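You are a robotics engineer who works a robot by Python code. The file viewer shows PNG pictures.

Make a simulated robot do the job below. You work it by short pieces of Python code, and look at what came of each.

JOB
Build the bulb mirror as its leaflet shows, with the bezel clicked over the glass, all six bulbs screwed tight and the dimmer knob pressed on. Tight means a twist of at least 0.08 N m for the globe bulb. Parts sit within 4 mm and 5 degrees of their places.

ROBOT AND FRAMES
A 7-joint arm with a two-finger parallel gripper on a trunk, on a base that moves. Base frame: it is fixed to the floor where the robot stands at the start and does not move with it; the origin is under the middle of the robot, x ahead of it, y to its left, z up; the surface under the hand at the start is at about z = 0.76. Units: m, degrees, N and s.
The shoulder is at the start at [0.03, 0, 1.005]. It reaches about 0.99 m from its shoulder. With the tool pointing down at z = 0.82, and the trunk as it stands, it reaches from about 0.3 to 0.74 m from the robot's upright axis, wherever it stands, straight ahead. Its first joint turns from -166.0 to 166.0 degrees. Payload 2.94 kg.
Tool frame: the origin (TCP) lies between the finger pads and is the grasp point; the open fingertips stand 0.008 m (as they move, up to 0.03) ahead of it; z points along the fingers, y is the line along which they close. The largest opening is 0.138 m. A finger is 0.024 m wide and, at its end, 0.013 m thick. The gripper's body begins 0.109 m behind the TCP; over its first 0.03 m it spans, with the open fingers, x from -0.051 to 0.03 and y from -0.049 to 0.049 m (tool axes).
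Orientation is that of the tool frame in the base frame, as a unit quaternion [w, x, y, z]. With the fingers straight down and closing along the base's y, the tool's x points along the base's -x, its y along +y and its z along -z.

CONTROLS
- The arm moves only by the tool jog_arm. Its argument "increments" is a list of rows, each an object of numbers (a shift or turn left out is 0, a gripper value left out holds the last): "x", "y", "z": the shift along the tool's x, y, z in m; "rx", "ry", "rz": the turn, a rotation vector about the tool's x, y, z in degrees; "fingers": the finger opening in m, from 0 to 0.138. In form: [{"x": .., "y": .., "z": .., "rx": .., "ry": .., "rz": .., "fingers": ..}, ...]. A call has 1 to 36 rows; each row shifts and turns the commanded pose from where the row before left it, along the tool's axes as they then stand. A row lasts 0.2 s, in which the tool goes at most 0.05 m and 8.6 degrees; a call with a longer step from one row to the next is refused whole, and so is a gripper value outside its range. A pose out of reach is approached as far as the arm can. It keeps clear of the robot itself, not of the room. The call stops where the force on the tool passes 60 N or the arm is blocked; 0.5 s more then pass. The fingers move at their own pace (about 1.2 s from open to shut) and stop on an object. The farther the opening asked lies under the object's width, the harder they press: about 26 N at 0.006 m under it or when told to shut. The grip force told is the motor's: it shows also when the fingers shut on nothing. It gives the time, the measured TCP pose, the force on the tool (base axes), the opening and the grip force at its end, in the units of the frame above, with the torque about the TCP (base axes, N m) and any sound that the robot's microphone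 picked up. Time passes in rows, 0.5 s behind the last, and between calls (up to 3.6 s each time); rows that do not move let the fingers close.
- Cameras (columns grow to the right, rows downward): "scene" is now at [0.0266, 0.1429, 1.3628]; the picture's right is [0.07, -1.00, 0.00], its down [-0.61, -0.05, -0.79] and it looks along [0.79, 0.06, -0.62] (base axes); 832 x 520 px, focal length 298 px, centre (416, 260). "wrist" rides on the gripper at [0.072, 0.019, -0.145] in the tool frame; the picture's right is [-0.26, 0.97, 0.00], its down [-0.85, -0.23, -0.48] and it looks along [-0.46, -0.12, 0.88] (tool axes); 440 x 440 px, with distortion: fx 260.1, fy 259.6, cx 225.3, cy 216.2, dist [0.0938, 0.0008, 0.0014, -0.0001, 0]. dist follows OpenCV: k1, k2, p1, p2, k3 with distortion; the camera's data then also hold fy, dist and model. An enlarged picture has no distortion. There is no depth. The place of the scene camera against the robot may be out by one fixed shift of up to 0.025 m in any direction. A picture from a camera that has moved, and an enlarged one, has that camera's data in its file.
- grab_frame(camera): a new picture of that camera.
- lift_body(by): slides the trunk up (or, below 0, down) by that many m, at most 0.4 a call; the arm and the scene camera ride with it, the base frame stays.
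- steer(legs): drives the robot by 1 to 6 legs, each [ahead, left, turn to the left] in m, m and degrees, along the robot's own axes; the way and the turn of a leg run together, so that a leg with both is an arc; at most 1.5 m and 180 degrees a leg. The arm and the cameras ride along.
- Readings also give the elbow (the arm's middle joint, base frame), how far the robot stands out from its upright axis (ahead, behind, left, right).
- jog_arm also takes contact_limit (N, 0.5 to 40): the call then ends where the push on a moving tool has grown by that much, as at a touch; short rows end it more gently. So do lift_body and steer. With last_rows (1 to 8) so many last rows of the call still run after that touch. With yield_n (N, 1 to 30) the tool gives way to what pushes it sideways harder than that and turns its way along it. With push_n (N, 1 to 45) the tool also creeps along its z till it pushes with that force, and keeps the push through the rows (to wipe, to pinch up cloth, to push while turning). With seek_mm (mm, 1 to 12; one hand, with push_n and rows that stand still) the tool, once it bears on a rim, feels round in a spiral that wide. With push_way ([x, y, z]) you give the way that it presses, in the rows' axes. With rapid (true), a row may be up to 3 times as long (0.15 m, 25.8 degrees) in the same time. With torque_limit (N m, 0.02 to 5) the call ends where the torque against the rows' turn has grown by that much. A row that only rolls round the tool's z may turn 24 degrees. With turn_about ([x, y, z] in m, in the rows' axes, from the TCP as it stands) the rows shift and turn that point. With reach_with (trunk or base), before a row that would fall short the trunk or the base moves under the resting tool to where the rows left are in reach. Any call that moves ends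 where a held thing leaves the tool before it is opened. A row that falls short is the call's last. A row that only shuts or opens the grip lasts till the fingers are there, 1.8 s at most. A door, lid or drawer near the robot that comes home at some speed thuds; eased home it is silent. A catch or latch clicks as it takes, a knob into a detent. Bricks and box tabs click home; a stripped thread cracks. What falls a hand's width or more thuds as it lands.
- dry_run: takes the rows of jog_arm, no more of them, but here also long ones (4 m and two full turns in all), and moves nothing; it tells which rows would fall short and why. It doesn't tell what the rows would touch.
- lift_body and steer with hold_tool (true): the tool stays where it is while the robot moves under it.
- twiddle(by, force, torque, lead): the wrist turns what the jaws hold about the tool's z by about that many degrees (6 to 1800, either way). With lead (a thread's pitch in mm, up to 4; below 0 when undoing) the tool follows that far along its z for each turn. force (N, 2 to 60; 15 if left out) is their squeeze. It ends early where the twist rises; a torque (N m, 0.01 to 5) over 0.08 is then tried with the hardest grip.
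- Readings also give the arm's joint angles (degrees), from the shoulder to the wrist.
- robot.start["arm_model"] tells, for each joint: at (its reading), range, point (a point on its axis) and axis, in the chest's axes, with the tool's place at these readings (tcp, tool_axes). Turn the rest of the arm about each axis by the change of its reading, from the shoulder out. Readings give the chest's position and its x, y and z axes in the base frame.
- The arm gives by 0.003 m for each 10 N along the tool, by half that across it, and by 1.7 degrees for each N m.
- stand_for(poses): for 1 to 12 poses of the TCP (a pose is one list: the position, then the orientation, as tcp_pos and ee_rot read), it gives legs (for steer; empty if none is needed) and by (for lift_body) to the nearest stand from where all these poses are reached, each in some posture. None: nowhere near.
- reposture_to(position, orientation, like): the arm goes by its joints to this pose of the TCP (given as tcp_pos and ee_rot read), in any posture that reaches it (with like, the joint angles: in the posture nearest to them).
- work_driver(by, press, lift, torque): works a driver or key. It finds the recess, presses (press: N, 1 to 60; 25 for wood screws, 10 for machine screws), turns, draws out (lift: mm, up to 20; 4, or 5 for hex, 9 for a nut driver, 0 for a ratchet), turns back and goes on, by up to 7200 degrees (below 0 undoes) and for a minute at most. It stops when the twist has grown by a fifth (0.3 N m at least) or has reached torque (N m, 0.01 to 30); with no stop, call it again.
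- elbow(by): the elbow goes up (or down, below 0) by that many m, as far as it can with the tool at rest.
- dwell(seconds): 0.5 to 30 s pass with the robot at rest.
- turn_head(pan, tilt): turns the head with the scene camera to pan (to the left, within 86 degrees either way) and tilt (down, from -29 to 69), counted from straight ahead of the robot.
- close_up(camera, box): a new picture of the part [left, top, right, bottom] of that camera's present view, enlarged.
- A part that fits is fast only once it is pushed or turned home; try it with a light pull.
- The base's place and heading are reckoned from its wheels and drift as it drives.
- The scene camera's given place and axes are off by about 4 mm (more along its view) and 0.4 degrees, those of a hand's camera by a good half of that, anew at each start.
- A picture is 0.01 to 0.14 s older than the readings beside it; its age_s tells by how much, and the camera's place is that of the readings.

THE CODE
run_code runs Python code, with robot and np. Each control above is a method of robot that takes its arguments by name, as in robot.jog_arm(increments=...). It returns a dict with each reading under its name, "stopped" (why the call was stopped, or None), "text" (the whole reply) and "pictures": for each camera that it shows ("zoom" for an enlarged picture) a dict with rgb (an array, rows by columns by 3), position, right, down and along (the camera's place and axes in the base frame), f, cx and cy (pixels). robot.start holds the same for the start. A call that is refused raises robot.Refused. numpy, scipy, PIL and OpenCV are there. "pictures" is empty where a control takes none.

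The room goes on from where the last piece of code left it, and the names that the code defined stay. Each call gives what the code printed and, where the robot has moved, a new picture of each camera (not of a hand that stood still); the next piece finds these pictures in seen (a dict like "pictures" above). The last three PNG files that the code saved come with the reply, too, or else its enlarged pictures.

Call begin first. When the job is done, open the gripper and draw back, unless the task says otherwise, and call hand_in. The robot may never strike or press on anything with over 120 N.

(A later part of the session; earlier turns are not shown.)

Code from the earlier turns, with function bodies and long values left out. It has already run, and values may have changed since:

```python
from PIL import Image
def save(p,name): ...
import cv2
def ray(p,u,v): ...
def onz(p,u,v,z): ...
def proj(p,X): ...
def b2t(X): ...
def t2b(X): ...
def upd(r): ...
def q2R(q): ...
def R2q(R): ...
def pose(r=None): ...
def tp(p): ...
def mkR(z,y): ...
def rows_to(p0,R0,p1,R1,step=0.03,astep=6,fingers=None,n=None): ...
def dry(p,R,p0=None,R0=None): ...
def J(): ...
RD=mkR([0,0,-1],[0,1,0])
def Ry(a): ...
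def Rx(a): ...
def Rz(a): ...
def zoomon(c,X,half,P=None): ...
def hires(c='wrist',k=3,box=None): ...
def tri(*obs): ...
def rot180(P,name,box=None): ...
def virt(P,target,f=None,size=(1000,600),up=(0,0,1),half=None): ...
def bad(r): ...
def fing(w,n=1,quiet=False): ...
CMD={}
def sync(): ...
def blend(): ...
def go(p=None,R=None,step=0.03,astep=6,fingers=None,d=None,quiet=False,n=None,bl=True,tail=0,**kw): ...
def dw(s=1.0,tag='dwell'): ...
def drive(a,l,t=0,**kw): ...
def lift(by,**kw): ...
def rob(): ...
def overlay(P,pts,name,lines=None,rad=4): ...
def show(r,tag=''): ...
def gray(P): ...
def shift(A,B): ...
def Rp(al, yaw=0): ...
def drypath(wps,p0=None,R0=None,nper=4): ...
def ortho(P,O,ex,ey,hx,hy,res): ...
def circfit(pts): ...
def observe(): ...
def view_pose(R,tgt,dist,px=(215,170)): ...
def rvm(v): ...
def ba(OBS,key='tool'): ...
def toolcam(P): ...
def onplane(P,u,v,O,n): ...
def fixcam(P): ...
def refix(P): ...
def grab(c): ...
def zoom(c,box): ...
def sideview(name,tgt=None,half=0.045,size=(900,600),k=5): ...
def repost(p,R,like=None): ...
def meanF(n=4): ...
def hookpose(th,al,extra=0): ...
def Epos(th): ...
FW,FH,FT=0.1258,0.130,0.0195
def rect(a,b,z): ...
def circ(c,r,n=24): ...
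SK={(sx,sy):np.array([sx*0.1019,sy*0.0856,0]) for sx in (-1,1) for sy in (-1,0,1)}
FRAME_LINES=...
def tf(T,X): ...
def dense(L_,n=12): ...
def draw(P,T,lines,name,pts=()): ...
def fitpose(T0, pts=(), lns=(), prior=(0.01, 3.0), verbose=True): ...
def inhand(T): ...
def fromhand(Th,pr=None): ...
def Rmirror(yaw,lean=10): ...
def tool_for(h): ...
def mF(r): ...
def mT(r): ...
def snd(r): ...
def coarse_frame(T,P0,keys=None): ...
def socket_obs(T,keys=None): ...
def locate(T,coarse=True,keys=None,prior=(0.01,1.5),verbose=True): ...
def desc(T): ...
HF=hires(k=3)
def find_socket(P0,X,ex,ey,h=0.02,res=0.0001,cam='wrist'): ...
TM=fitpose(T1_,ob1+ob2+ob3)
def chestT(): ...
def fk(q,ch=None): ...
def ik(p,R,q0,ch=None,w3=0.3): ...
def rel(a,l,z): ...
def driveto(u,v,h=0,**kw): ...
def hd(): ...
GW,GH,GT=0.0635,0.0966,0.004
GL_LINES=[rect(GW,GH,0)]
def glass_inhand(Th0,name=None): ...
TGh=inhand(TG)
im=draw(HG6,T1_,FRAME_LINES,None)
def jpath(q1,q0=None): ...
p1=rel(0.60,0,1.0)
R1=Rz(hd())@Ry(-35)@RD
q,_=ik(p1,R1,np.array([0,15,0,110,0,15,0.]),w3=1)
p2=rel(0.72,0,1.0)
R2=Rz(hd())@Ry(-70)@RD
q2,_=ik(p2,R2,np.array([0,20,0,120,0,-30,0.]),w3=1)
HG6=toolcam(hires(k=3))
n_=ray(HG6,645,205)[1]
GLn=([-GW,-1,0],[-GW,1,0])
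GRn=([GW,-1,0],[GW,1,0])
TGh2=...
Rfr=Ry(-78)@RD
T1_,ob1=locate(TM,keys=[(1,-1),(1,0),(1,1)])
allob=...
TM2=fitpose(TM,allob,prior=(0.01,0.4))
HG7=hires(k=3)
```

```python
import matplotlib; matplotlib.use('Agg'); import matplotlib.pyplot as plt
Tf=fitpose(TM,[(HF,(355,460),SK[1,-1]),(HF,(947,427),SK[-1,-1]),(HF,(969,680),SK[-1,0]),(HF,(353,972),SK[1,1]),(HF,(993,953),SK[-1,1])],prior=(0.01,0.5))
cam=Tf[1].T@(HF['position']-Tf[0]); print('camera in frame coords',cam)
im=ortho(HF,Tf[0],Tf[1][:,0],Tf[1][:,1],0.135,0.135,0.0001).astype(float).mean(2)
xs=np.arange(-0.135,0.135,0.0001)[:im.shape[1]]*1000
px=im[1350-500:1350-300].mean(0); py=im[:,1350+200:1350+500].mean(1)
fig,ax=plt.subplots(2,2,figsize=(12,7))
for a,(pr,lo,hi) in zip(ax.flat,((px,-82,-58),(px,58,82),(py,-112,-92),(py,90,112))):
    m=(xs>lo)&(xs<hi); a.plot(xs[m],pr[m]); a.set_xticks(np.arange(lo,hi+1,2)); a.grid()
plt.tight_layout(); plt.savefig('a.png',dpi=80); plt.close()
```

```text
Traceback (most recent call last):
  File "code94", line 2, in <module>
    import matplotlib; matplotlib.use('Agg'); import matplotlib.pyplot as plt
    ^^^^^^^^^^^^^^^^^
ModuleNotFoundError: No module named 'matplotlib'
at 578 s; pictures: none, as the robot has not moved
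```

```python
Tf=fitpose(TM,[(HF,(355,460),SK[1,-1]),(HF,(947,427),SK[-1,-1]),(HF,(969,680),SK[-1,0]),(HF,(353,972),SK[1,1]),(HF,(993,953),SK[-1,1])],prior=(0.01,0.5))
cam=Tf[1].T@(HF['position']-Tf[0]); print('camera in frame coords',cam)
im=ortho(HF,Tf[0],Tf[1][:,0],Tf[1][:,1],0.135,0.135,0.0001).astype(float).mean(2)
xs=np.arange(-0.135,0.135,0.0001)[:im.shape[1]]*1000
px=im[1350-500:1350-300].mean(0); py=im[:,1350+300:1350+550].mean(1)
from scipy.signal import find_peaks
for nm,pr in (('x',px),('y',py)):
    g=np.gradient(cv2.GaussianBlur(pr.reshape(-1,1),(0,0),1.5).ravel()); pk,_=find_peaks(np.abs(g),height=0.9)
    print(nm,[(round(xs[i],1),round(g[i],1)) for i in pk if abs(xs[i])>58])
A=ortho(HF,tf(Tf,[0.068,-0.10,0]),Tf[1][:,0],-Tf[1][:,1],0.015,0.015,0.00006); B=ortho(HF,tf(Tf,[-0.068,-0.10,0]),Tf[1][:,0],-Tf[1][:,1],0.015,0.015,0.00006)
Image.fromarray(np.clip(np.hstack([B,A])*1.6,0,255).astype(np.uint8)).save('a.png')
```

```text
fit: rms 0.43 shift mm [-0.3 -1.3 -0.5] +- [0.2 0.1 0.1] rot [ 0.31 -0.4   0.45] +- [0.05 0.14 0.15]
camera in frame coords [-0.0084  0.0127  0.2637]
x [(np.float64(-129.5), np.float64(1.1)), (np.float64(-128.1), np.float64(-1.4)), (np.float64(-104.9), np.float64(8.0)), (np.float64(-80.2), np.float64(-2.1)), (np.float64(-79.6), np.float64(2.1)), (np.float64(-76.4), np.float64(-1.0)), (np.float64(-75.3), np.float64(-5.0)), (np.float64(-72.8), np.float64(1.0)), (np.float64(-70.7), np.float64(1.0)), (np.float64(-63.4), np.float64(-3.5)), (np.float64(-62.3), np.float64(0.9)), (np.float64(-58.9), np.float64(1.0)), (np.float64(58.2), np.float64(-1.0)), (np.float64(60.4), np.float64(-2.5)), (np.float64(63.1), np.float64(5.4)), (np.float64(64.2), np.float64(1.7)), (np.float64(72.4), np.float64(-2.8)), (np.float64(75.0), np.float64(6.0)), (np.float64(76.4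), np.float64(2.0)), (np.float64(79.4), np.float64(-2.4)), (np.float64(80.0), np.float64(3.5)), (np.float64(125.8), np.float64(-4.3))]
y [(np.float64(-132.7), np.float64(-1.1)), (np.float64(-131.5), np.float64(-4.7)), (np.float64(-130.6), np.float64(3.9)), (np.float64(-110.6), np.float64(3.6)), (np.float64(-109.3), np.float64(4.5)), (np.float64(-108.4), np.float64(-6.6)), (np.float64(-107.1), np.float64(-4.1)), (np.float64(-97.8), np.float64(3.1)), (np.float64(-96.7), np.float64(2.6)), (np.float64(-95.9), np.float64(-5.8)), (np.float64(-94.7), np.float64(-3.6)), (np.float64(91.6), np.float64(-1.5)), (np.float64(93.6), np.float64(-0.9)), (np.float64(96.1), np.float64(5.3)), (np.float64(97.8), np.float64(3.0)), (np.float64(116.3), np.float64(-10.3))]
at 578 s; pictures: a.png
```

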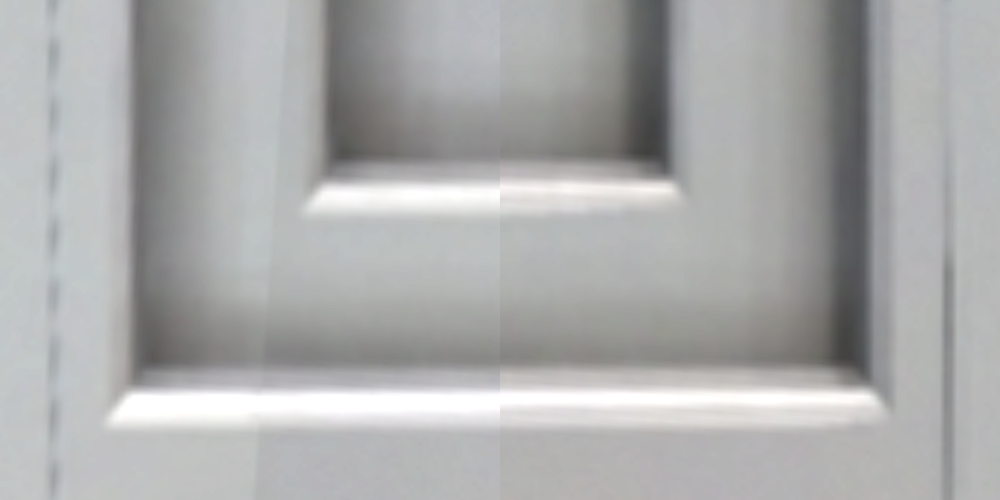

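```python
rng=np.random.default_rng(0)
def find_socket(P0,X,ex,ey,h=0.02,res=0.0001,cam='wrist',mincov=0.5):
    uv=proj(P0,X)[0]; Hh,Ww=P0['rgb'].shape[:2]
    dist=np.linalg.norm(X-P0['position']); hb=max(Hh/12,1.3*h/dist*P0['f'])
    if (X-P0['position'])@P0['along']<0.05 or not(5<uv[0]<Ww-5 and 5<uv[1]<(350 if cam=='wrist' else Hh-14)): return None
    x0=np.clip(uv[0]-hb,0,Ww-2*hb); y0=np.clip(uv[1]-hb,0,Hh-2*hb)
    Z=zoom(cam,[x0,y0,x0+2*hb,y0+2*hb])
    im=ortho(Z,X,ex,ey,h,h,res); f=cv2.GaussianBlur(im.astype(np.float32),(0,0),1.5)
    s=(f[...,0]-f[...,2])/(f[...,0]+f[...,2]+10)
    m=(s>0.13).astype(np.uint8); m=cv2.morphologyEx(m,cv2.MORPH_CLOSE,np.ones((15,15),np.uint8))
    cs,_=cv2.findContours(m,cv2.RETR_EXTERNAL,cv2.CHAIN_APPROX_NONE)
    best=None
    for c in cs:
        if len(c)<200: continue
        pts=c[:,0].astype(float); bb=None
        for it in range(150):
            try: cc,rr=circfit(pts[rng.choice(len(pts),3,replace=False)])
            except Exception: continue
            if not 0.0105<rr*res<0.012: continue
            inl=np.abs(np.linalg.norm(pts-cc,axis=1)-rr)<2.5
            if bb is None or inl.sum()>bb.sum(): bb=inl
        if bb is None: continue
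        for it in range(3):
            cc,rr=circfit(pts[bb]); bb=np.abs(np.linalg.norm(pts-cc,axis=1)-rr)<2.5
        ang=np.arctan2(*(pts[bb]-cc).T); cov=len(set(np.floor(ang/np.pi*18).astype(int)))/36
        if 0.0105<rr*res<0.012 and cov>=mincov and (best is None or cov>best[2]): best=(cc,rr,cov)
    if best is None: return dict(ok=False,im=im)
    cc,rr,q=best; Xm=X+(cc[0]*res-h)*np.asarray(ex)+(cc[1]*res-h)*np.asarray(ey)
    cv2.circle(im,tuple(np.round(cc).astype(int)),int(rr),(0,255,0),1)
    d=Xm-Z['position']; dc=np.array([d@Z['right'],d@Z['down'],d@Z['along']])
    return dict(ok=True,X=Xm,r=rr*res,q=q,im=im,xy=dc[:2]/dc[2],cam=(Z['position'],np.stack([Z['right'],Z['down'],Z['along']],1)))
FRAME_LINES=[rect(FW,FH,0),rect(0.0755,0.109,-0.0015),rect(0.0644,0.0977,-0.005)]+[circ(s,0.0113) for s in SK.values()]
ob=socket_obs(TM2); print([tuple(np.sign(o[2][:2].round(3)).astype(int).tolist()) for o in ob])
TM3=fitpose(TM,ob,prior=(0.01,0.4)); desc(TM3)
draw(HG7,TM3,FRAME_LINES,'a.png')
```

```text
[(-1, 0), (1, -1), (1, 0), (1, 1)]
fit: rms 0.13 shift mm [ 4.1 -0.1  0.4] +- [0.2 0.2 0.1] rot [0.17 0.04 0.13] +- [0.04 0.13 0.2 ]
origin [ 0.4571 -0.0968  0.9449] yaw 0.35 lean 10.26 roll -0.08
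at 578 s; pictures: a.png
```

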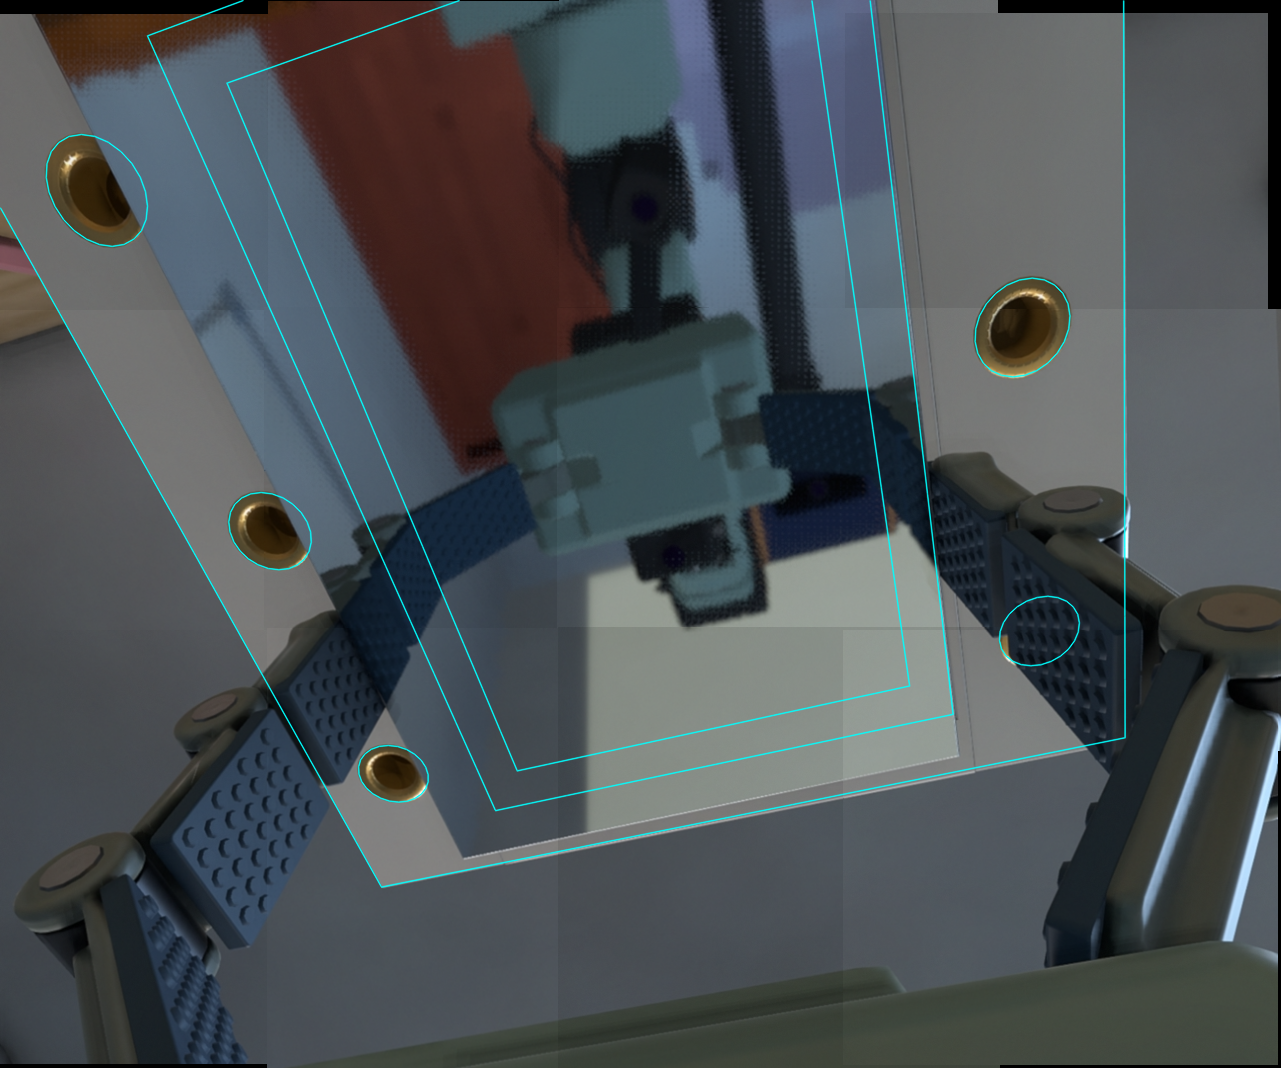

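```python
TM=TM3; TGh=(TGh2[0],TGh2[1]); Bg=np.array([0,-GH,-0.0033])
def tool_for_part(TM,Th,ref,posF,RF):
    # part point ref at frame coords posF, part orientation RF relative to the frame
    Rw=TM[1]@RF; R=Rw@Th[1].T; X=tf(TM,posF); return X-R@tf(Th,ref),R
def part_in_frame(TM,Th,ref,meas=False):
    p,R=pose() if meas else (CMD['p'],CMD['R']); return TM[1].T@(p+R@tf(Th,ref)-TM[0])
p,R=tool_for_part(TM,TGh,Bg,[0,-0.0945,0.02],Rx(6.5)); print(p,R[:,2]); go(p,R,step=0.006,astep=2,tail=2)
p,R=tool_for_part(TM,TGh,Bg,[0,-0.0945,0.006],Rx(6.5)); go(p,R,step=0.004,tail=3)
ob=socket_obs(TM); print([tuple(np.sign(o[2][:2].round(3)).astype(int).tolist()) for o in ob])
TM4=fitpose(TM,ob,prior=(0.003,0.25)); desc(TM4); print(part_in_frame(TM4,TGh,Bg))
HG8=hires(k=3); draw(HG8,TM4,FRAME_LINES,'a.png')
upd(robot.turn_head(pan=-10,tilt=32)); Z=zoomon('scene',TM[0],0.15); save(Z,'b.png')
```

```text
[ 0.4168 -0.0972  0.9888] [ 0.9976  0.0045 -0.0692]
 p [ 0.4185 -0.0976  0.9895] z [ 0.998 -0.002 -0.068] y [0.002 1.    0.002] F [ 0.6  0.  -2.1] T [-0.04  0.05 -0.01] w 0.1259 g 24.9 Fmean [ 0.17 -0.18 -1.23]
 p [ 0.4303 -0.0967  0.9863] z [ 0.997  0.002 -0.071] y [-0.002  1.     0.002] F [ 0.6 -0.1 -2.6] T [-0.02  0.04 -0.02] w 0.1259 g 25.0 Fmean [-0.03 -0.05 -2.01]
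[(-1, 0), (1, 0)]
fit: rms 0.03 shift mm [-0.2 -0.9  0.3] +- [0.2 0.3 0.1] rot [0.09 0.   0.  ] +- [0.05 0.25 0.25]
origin [ 0.4569 -0.0977  0.9452] yaw 0.37 lean 10.26 roll -0.16
[-0.0009 -0.0948  0.0059]
at 582 s; pictures: scene, wrist, a.png, b.png
```

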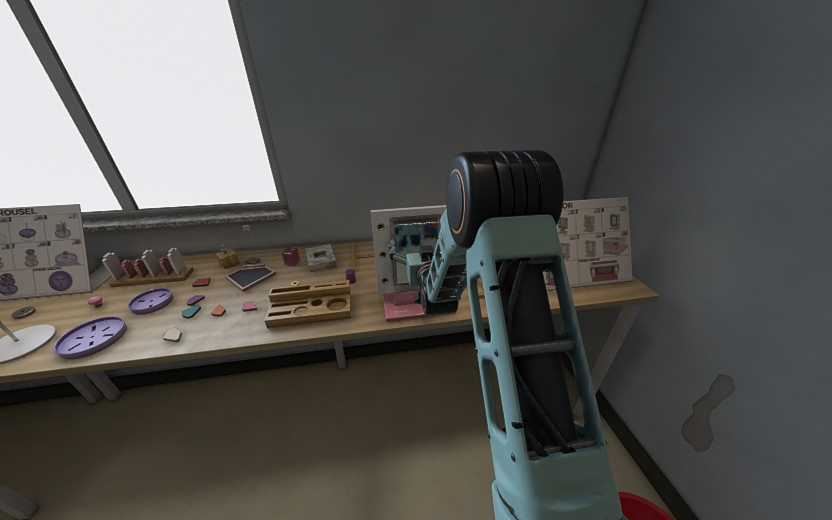

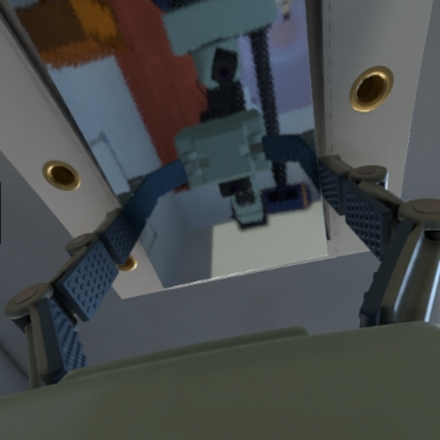

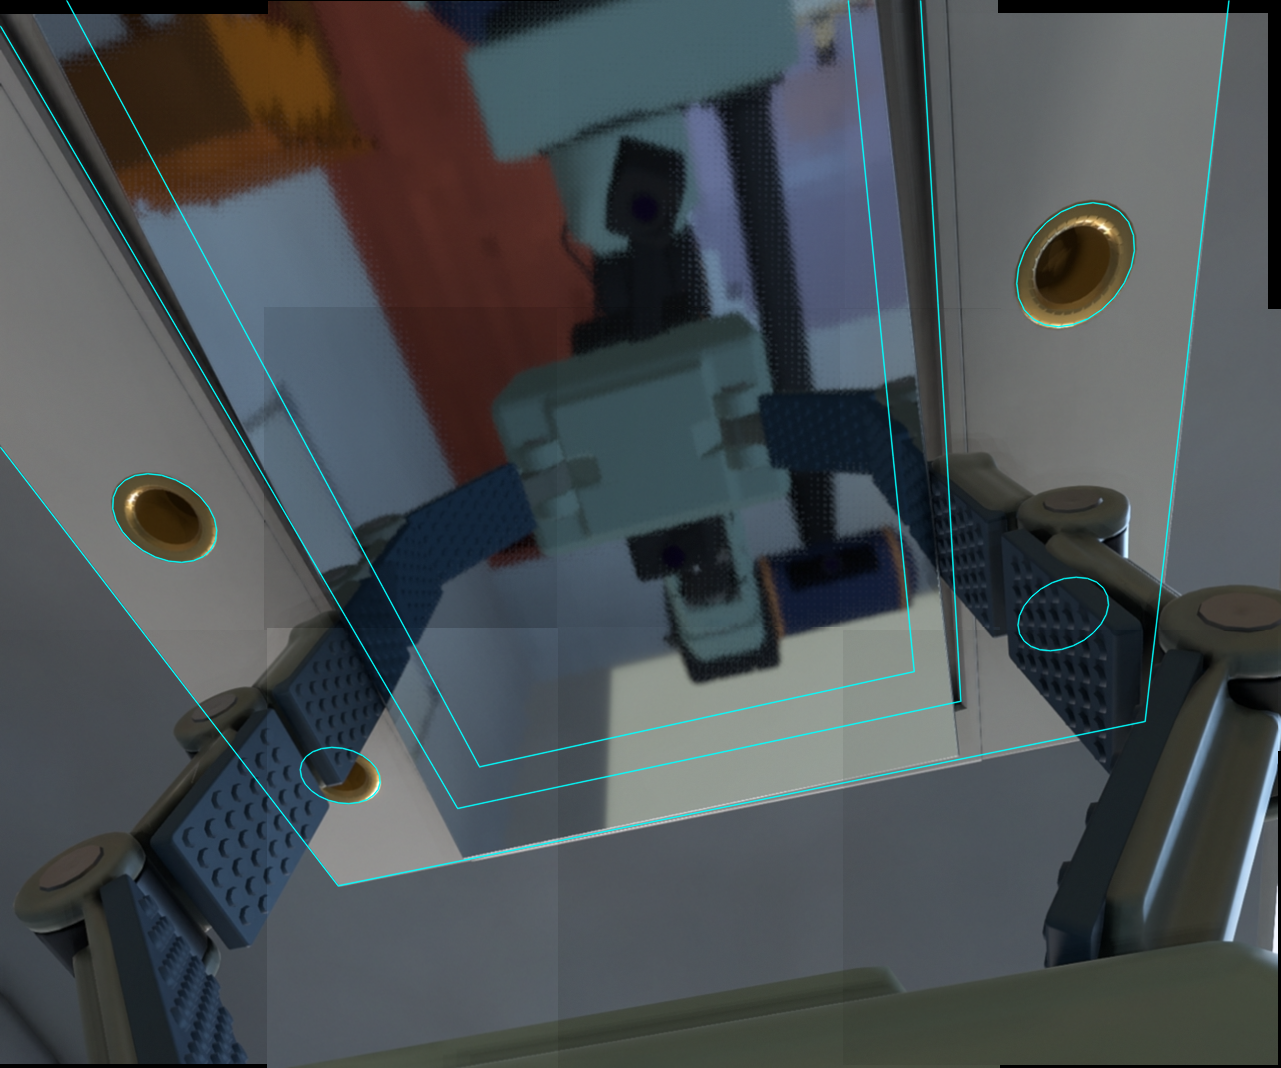

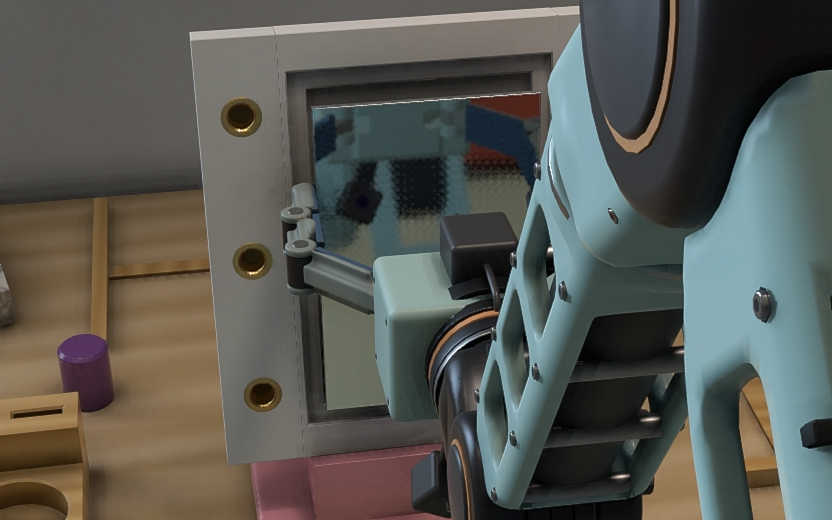

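```python
TM=TM4; RM=TM[1]
p,R=tool_for_part(TM,TGh,Bg,[0,-0.0945,0.002],Rx(6.5)); go(p,R,step=0.002,tail=3,quiet=True)
W0F=np.array([0,0,-1.9])
def creep(dirF,step,n,lim,ref=None,Th=None,tail=4,comp=None):
    d=RM@np.array(dirF,float)
    for i in range(n):
        r=go(CMD['p']+d*step,step=step/2,tail=tail,bl=False,quiet=True); F=(mF(r)-W0F)
        print((part_in_frame(TM,Th,ref)*1000).round(1),(F@RM).round(1),(mT(r)@RM).round(2),snd(r))
        if -F@d>lim or np.linalg.norm(F)>lim+3: return True
    return False
creep([0,0,-1],0.001,12,1.2,Bg,TGh)
Z=zoomon('scene',tf(TM,[-0.06,-0.09,0]),0.035); save(Z,'a.png')
```

```text
[  0.  -94.6   0.8] [ 0.4 -0.1  0.1] [-0.01  0.01 -0.03] []
[  0.  -94.6  -0.2] [ 0.  -0.3  0. ] [-0.01 -0.    0.  ] []
[  0.  -94.6  -1.2] [-0.1 -0.2 -0.1] [ 0.05 -0.03 -0.02] []
[  0.  -94.6  -2.2] [-0.3  0.2  0.1] [-0.03 -0.    0.02] []
[  0.  -94.6  -3.2] [ 0.4  0.3 -0.1] [-0.    0.   -0.01] []
[  0.  -94.6  -4.2] [-0.5 -0.  -0. ] [-0.02 -0.    0.01] []
[  0.  -94.6  -5.2] [ 0.   0.2 -0.1] [-0.01  0.   -0.02] []
[  0.  -94.6  -6.2] [ 0.   0.4 -0. ] [-0.03  0.03 -0.02] []
[  0.  -94.6  -7.2] [-0.3  0.3 -0.4] [-0.05 -0.01 -0.  ] []
[  0.  -94.6  -8.2] [ 0.2 -0.1  0.1] [0.02 0.04 0.02] []
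[  0.  -94.6  -9.2] [-0.2 -0.  -0.3] [-0.04  0.02  0.  ] []
[  0.  -94.6 -10.2] [-0.1  0.4  1.1] [-0.17  0.07 -0.03] []
at 598 s; pictures: scene, wrist, a.png
```

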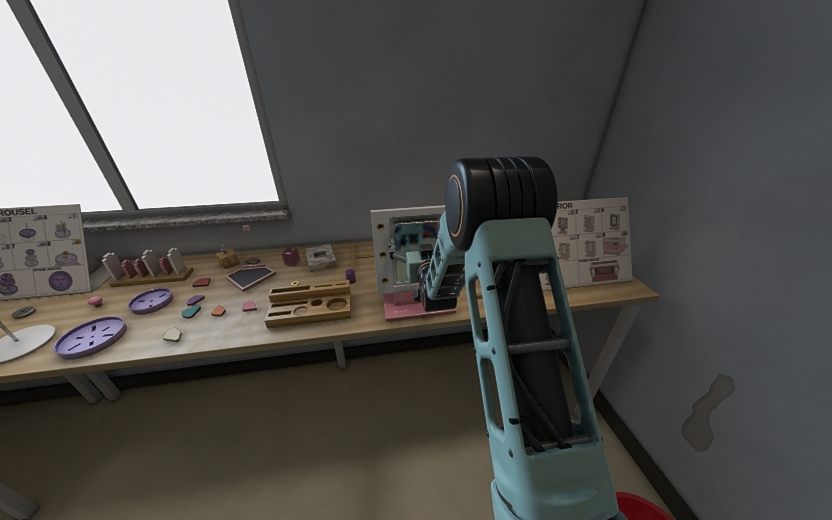

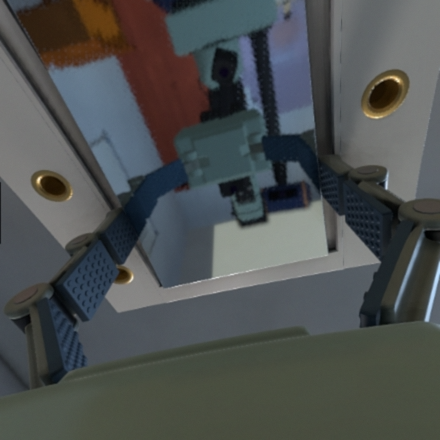

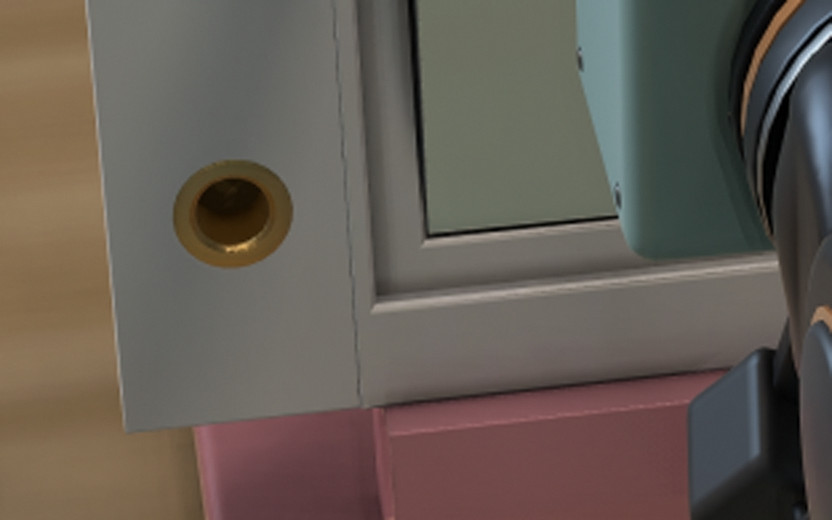

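```python
creep([0,-1,0],0.0008,8,1.5,Bg,TGh)
Z=zoomon('scene',tf(TM,[-0.06,-0.09,0]),0.035); save(Z,'a.png')
Za=zoom('wrist',[280,130,380,230]); Zb=zoom('wrist',[70,190,170,290]); Image.fromarray(np.hstack([Zb['rgb'],Za['rgb']]).astype(np.uint8)).save('b.png')
ob=socket_obs(TM); TM5=fitpose(TM,ob,prior=(0.003,0.25)); desc(TM5); print(part_in_frame(TM5,TGh,Bg))
p,R=CMD['p'],CMD['R']
for sy in (-1,1): print('tip',(TM5[1].T@(p+R@np.array([0.012,sy*0.07,0.0155])-TM5[0])*1000).round(1))
```

```text
[  0.  -95.4 -10.2] [-0.  -0.1  1.8] [-0.26  0.12 -0.04] []
[  0.  -96.2 -10.2] [-0.4  2.5  2.1] [-0.21  0.08 -0.05] []
fit: rms 0.56 shift mm [ 0.8  0.  -0.1] +- [0.2 0.3 0.1] rot [-0.05 -0.06 -0.09] +- [0.05 0.16 0.23]
origin [ 0.4577 -0.0977  0.9451] yaw 0.27 lean 10.2 roll -0.11
[-0.     -0.0963 -0.0093]
tip [70.1 24.   1.3]
tip [-69.9  24.1   1.2]
at 601 s; pictures: scene, wrist, a.png, b.png
```

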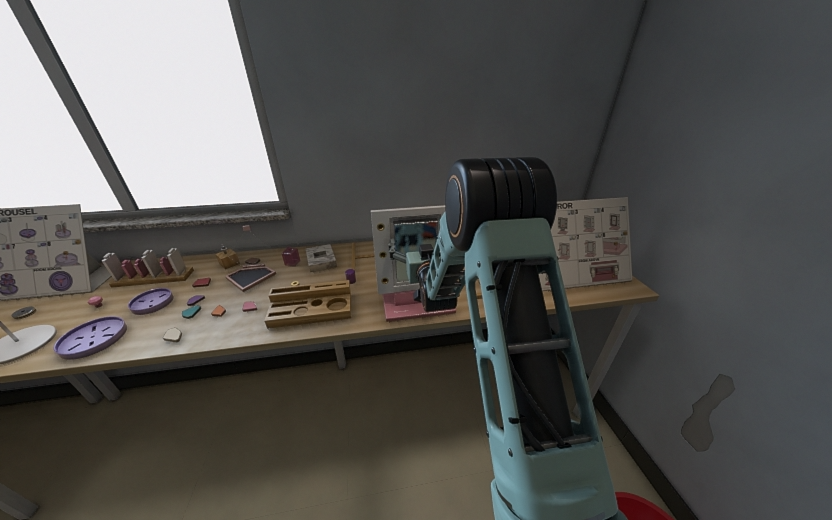

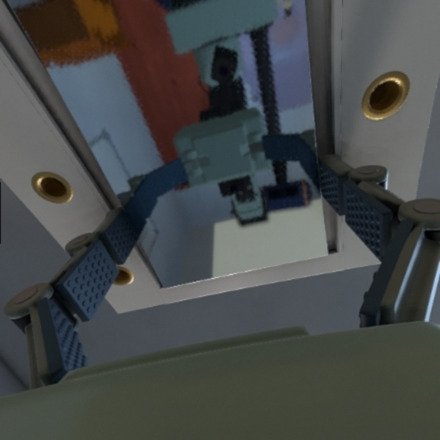

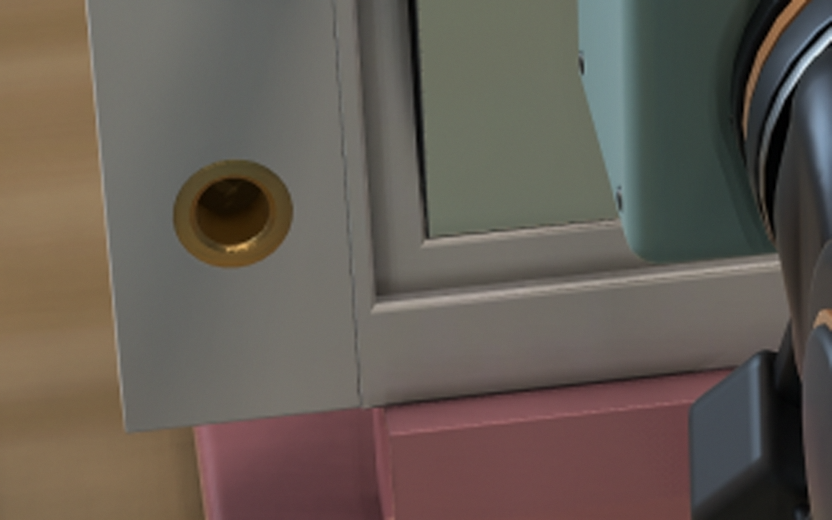

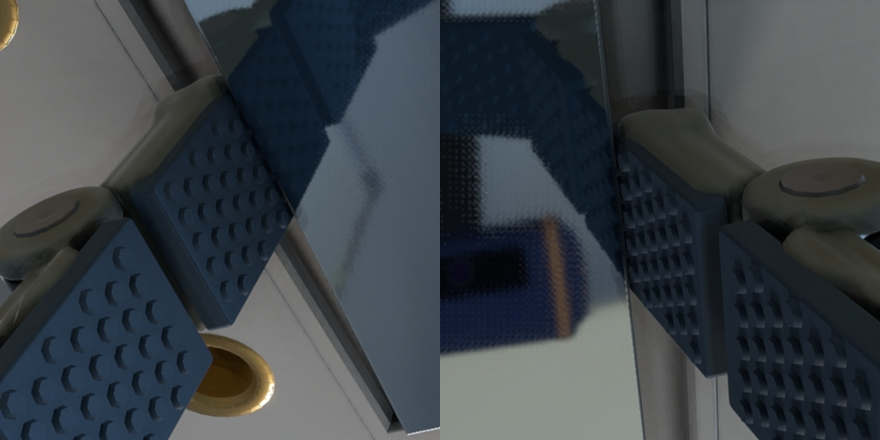

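```python
def rot_about(X,axis,deg,**kw):
    Q=rvm(np.asarray(axis)*np.radians(deg)); return go(X+Q@(CMD['p']-X),Q@CMD['R'],**kw)
Bw=CMD['p']+CMD['R']@tf(TGh,Bg)
for i in range(4):
    r=rot_about(Bw,RM[:,0],-0.4,n=2,tail=4,bl=False,quiet=True); F=(mF(r)-W0F)@RM
    print(i,F.round(1),(mT(r)@RM).round(2),'tip Z',(TM5[1].T@(CMD['p']+CMD['R']@np.array([0.012,0.07,0.0155])-TM5[0])*1000).round(1))
    if F[2]>3.2: break
Z=zoomon('scene',tf(TM,[-0.03,0.0,0]),0.125); save(Z,'a.png')
```

```text
0 [-1.   4.   2.5] [-0.26  0.06  0.01] tip Z [-69.9  24.2   0.4]
1 [-0.7  4.2  1.9] [-0.2   0.03 -0.02] tip Z [-69.9  24.3  -0.5]
2 [-0.3  4.3  2. ] [-0.15  0.01 -0.02] tip Z [-69.9  24.3  -1.3]
3 [-0.5  4.2  2. ] [-0.12  0.04 -0.01] tip Z [-69.9  24.4  -2.1]
at 606 s; pictures: scene, wrist, a.png
```

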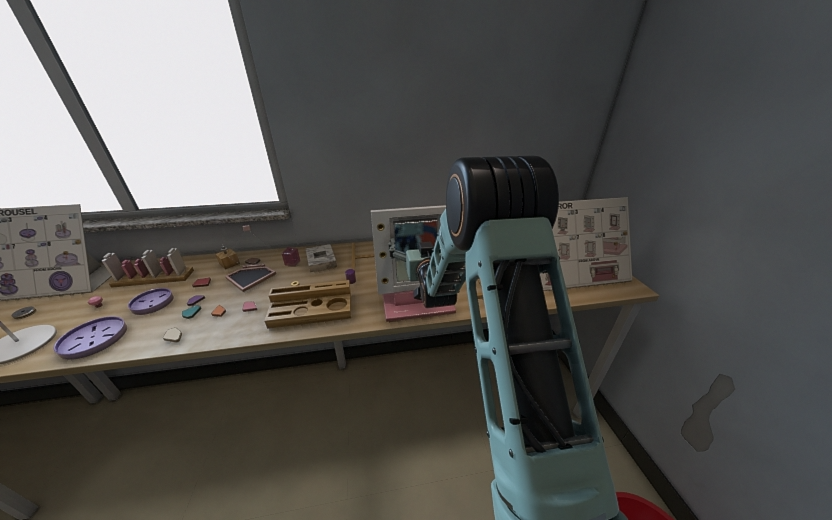

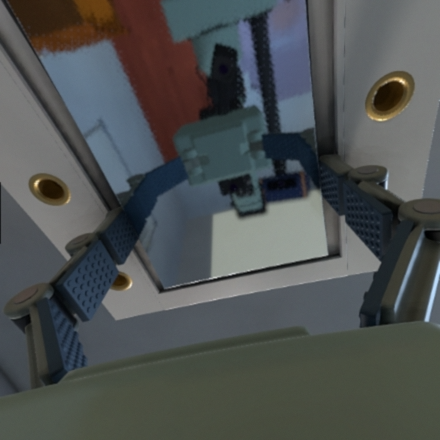

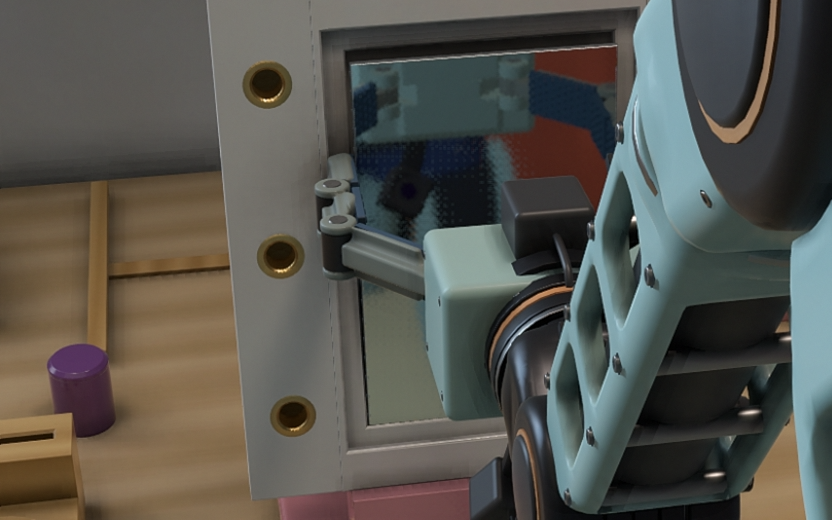

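```python
go(CMD['p']+RM[:,1]*0.0006,tail=2,bl=False)
r=fing(0.1315,n=6)
Z=zoomon('scene',tf(TM,[-0.03,0.0,0]),0.125); save(Z,'a.png')
```

```text
p [ 0.4498 -0.0974  0.9823] z [ 0.995  0.007 -0.097] y [-0.007  1.     0.004] F [-1.1  0.5  2. ] T [0.04 0.15 0.05] w 0.1259 g 24.4 Fmean [-1.59  0.47  1.49]
 p [ 0.4499 -0.0974  0.9822] z [ 0.995  0.01  -0.096] y [-0.01   1.     0.003] F [ 0.9  0.7 -0.1] T [-0.01 -0.02  0.  ] w 0.1307 g 0.1 Fmean [ 0.18 -0.1  -0.18]
at 609 s; pictures: scene, wrist, a.png
```

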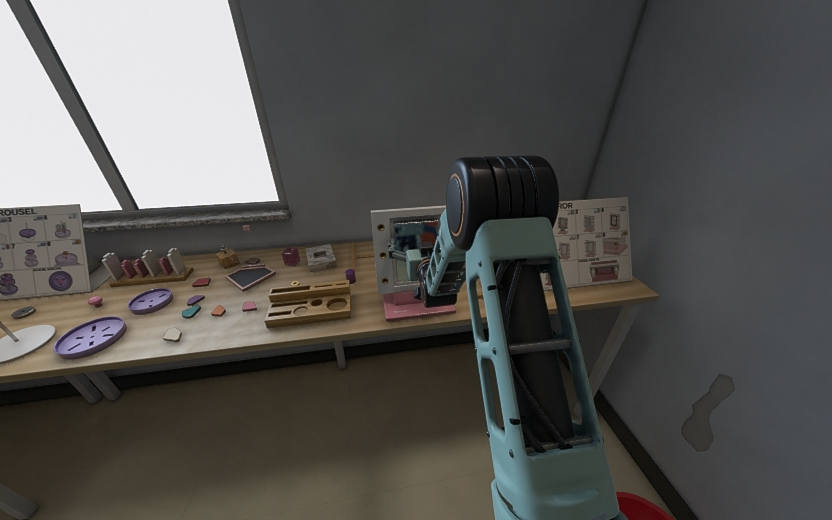

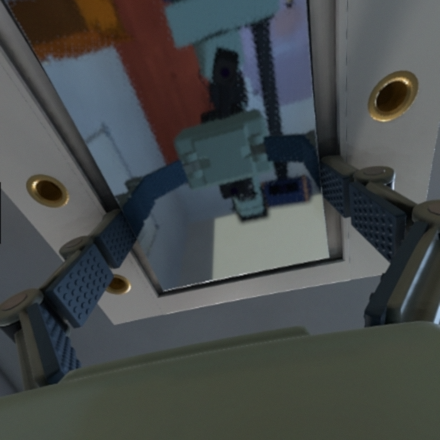

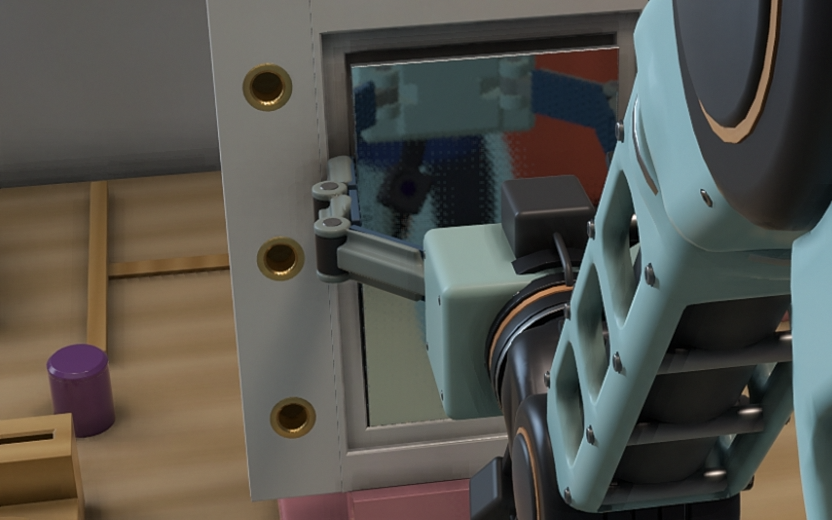

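```python
dw(2)
HG9=hires(k=3)
ob=socket_obs(TM); TM5=fitpose(TM,ob,prior=(0.003,0.25)); desc(TM5)
draw(HG9,TM5,[],'a.png')
Z=zoomon('scene',tf(TM,[-0.06,-0.06,0]),0.05); Z2=zoomon('scene',tf(TM,[0.0,0.07,0]),0.05); Image.fromarray(np.vstack([Z2['rgb'],Z['rgb']]).astype(np.uint8)).save('b.png')
```

```text
dwell p [ 0.4499 -0.0974  0.9822] z [ 0.995  0.01  -0.096] y [-0.01   1.     0.003] F [1.1 0.1 0. ] T [-0.02  0.01 -0.05] w 0.1307 g 0.1 Fmean [ 0.39 -0.24 -0.35]
fit: rms 0.68 shift mm [-1.8  0.8  1. ] +- [0.2 0.3 0.1] rot [-0.   -0.62 -0.34] +- [0.05 0.15 0.22]
origin [ 0.4551 -0.0969  0.9462] yaw 0.04 lean 9.64 roll -0.16
at 611 s; pictures: scene, wrist, a.png, b.png
```

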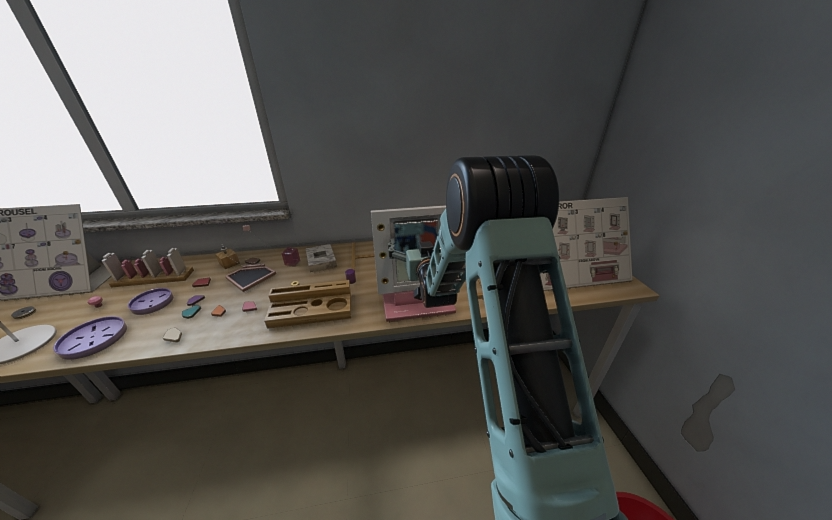

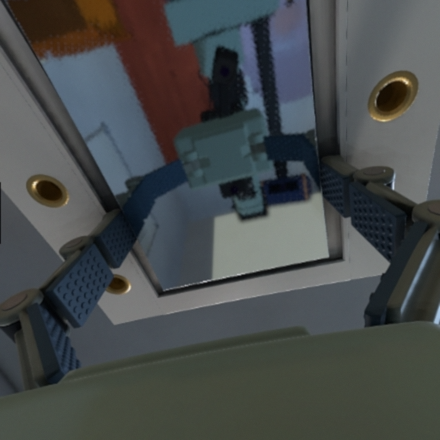

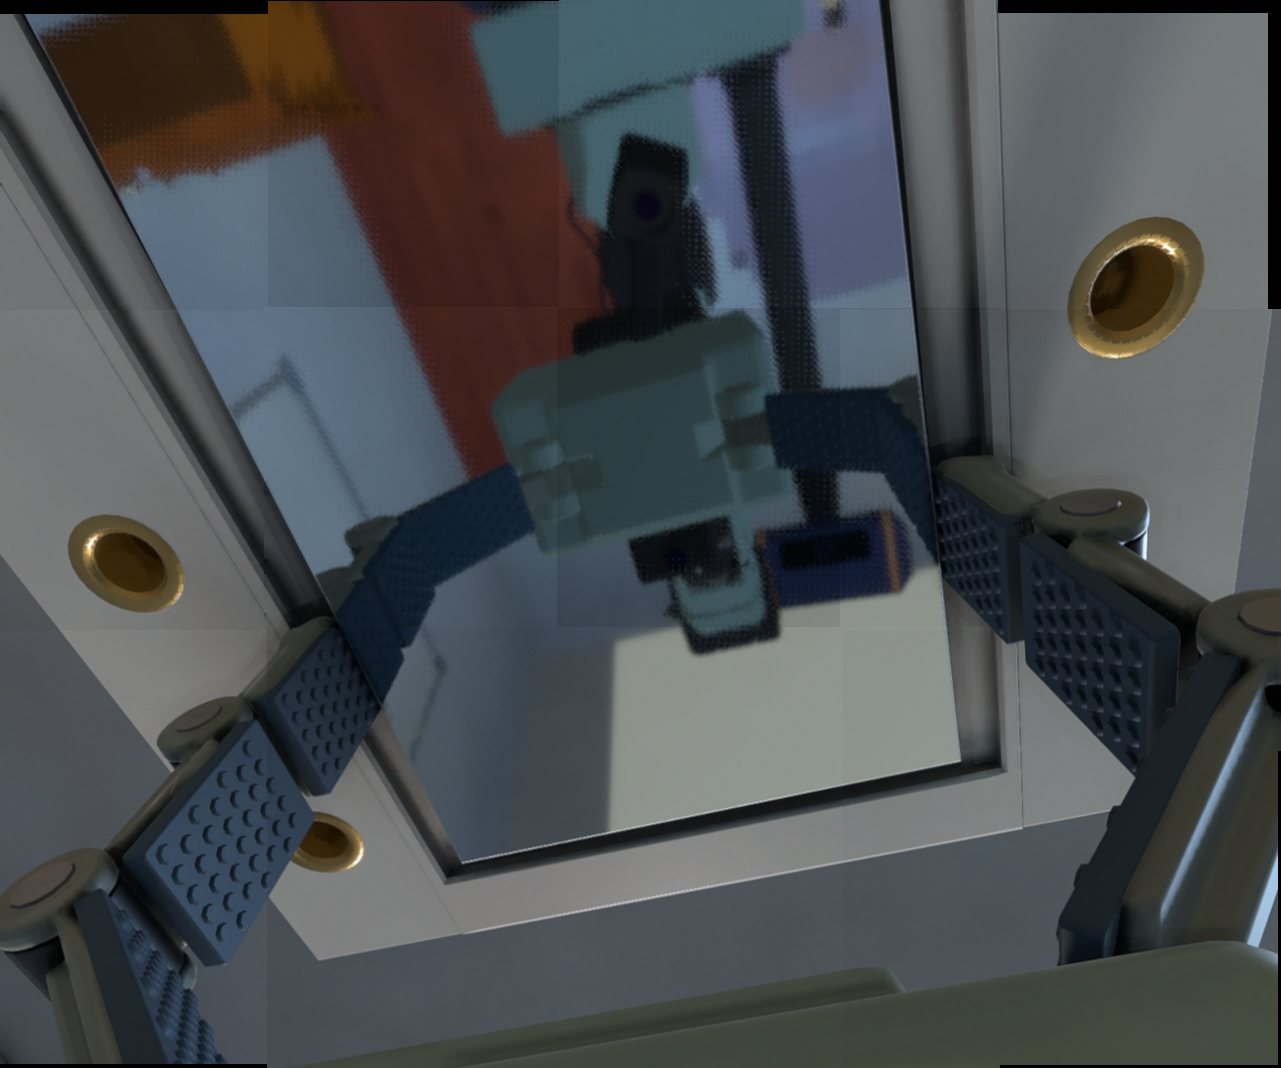

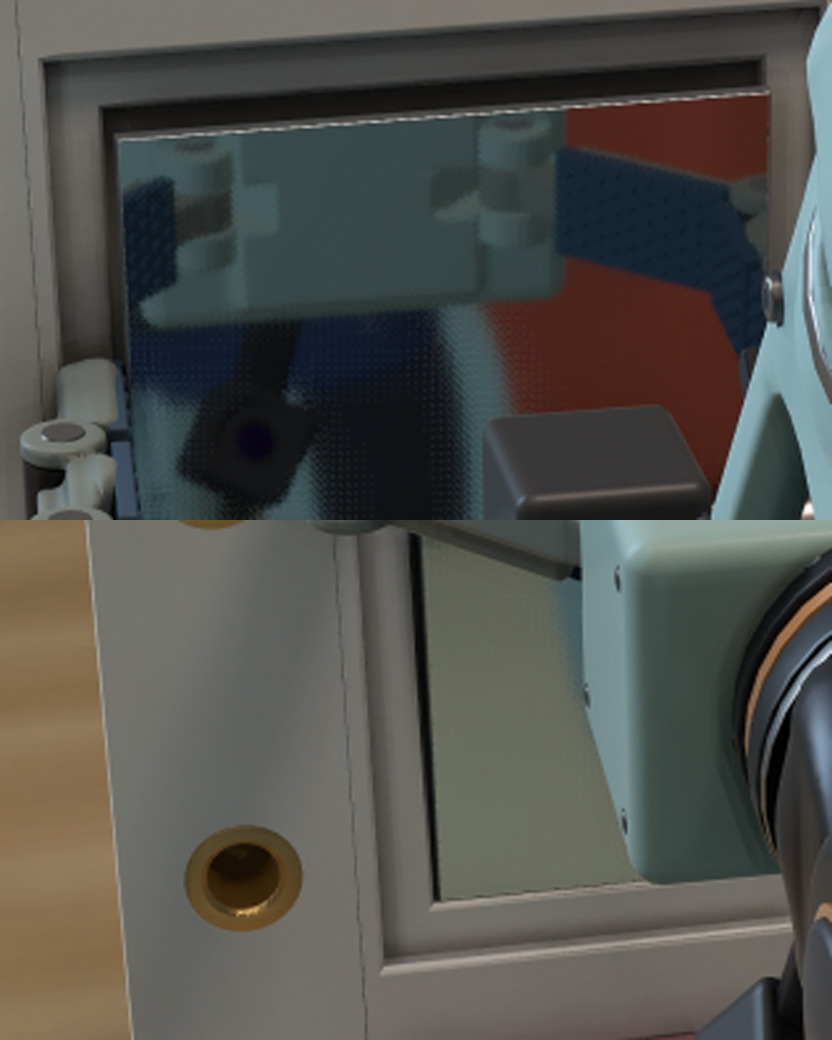

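```python
def sc2(name):
    Z=zoomon('scene',tf(TM,[-0.06,-0.06,0]),0.05); Z2=zoomon('scene',tf(TM,[0.0,0.07,0]),0.05); im=np.vstack([Z2['rgb'],Z['rgb']]).astype(np.uint8); Image.fromarray(im).save(name)
go(CMD['p']+RM[:,2]*0.002,step=0.0005,tail=3)
fing(0.138,n=4)
go(CMD['p']+RM[:,2]*0.01,step=0.002,tail=3)
sc2('b.png')
```

```text
p [ 0.4475 -0.0981  0.9829] z [ 0.995  0.012 -0.098] y [-0.012  1.     0.003] F [-0.9 -0.7  0.3] T [-0.01 -0.01  0.01] w 0.1311 g 0.1 Fmean [ 1.19 -0.11 -0.1 ]
 p [ 0.4475 -0.0981  0.983 ] z [ 0.995  0.01  -0.096] y [-0.01   1.     0.003] F [-0.8  1.   0.3] T [ 0.02 -0.04 -0.02] w 0.1377 g 0.0 Fmean [-0.26  0.1   0.25]
 p [ 0.4369 -0.0978  0.9836] z [ 0.995  0.01  -0.096] y [-0.01   1.     0.003] F [0.6 0.2 0.2] T [-0.01  0.03  0.04] w 0.1377 g 0.1 Fmean [-0.37  0.21  0.11]
at 615 s; pictures: scene, wrist, b.png
```

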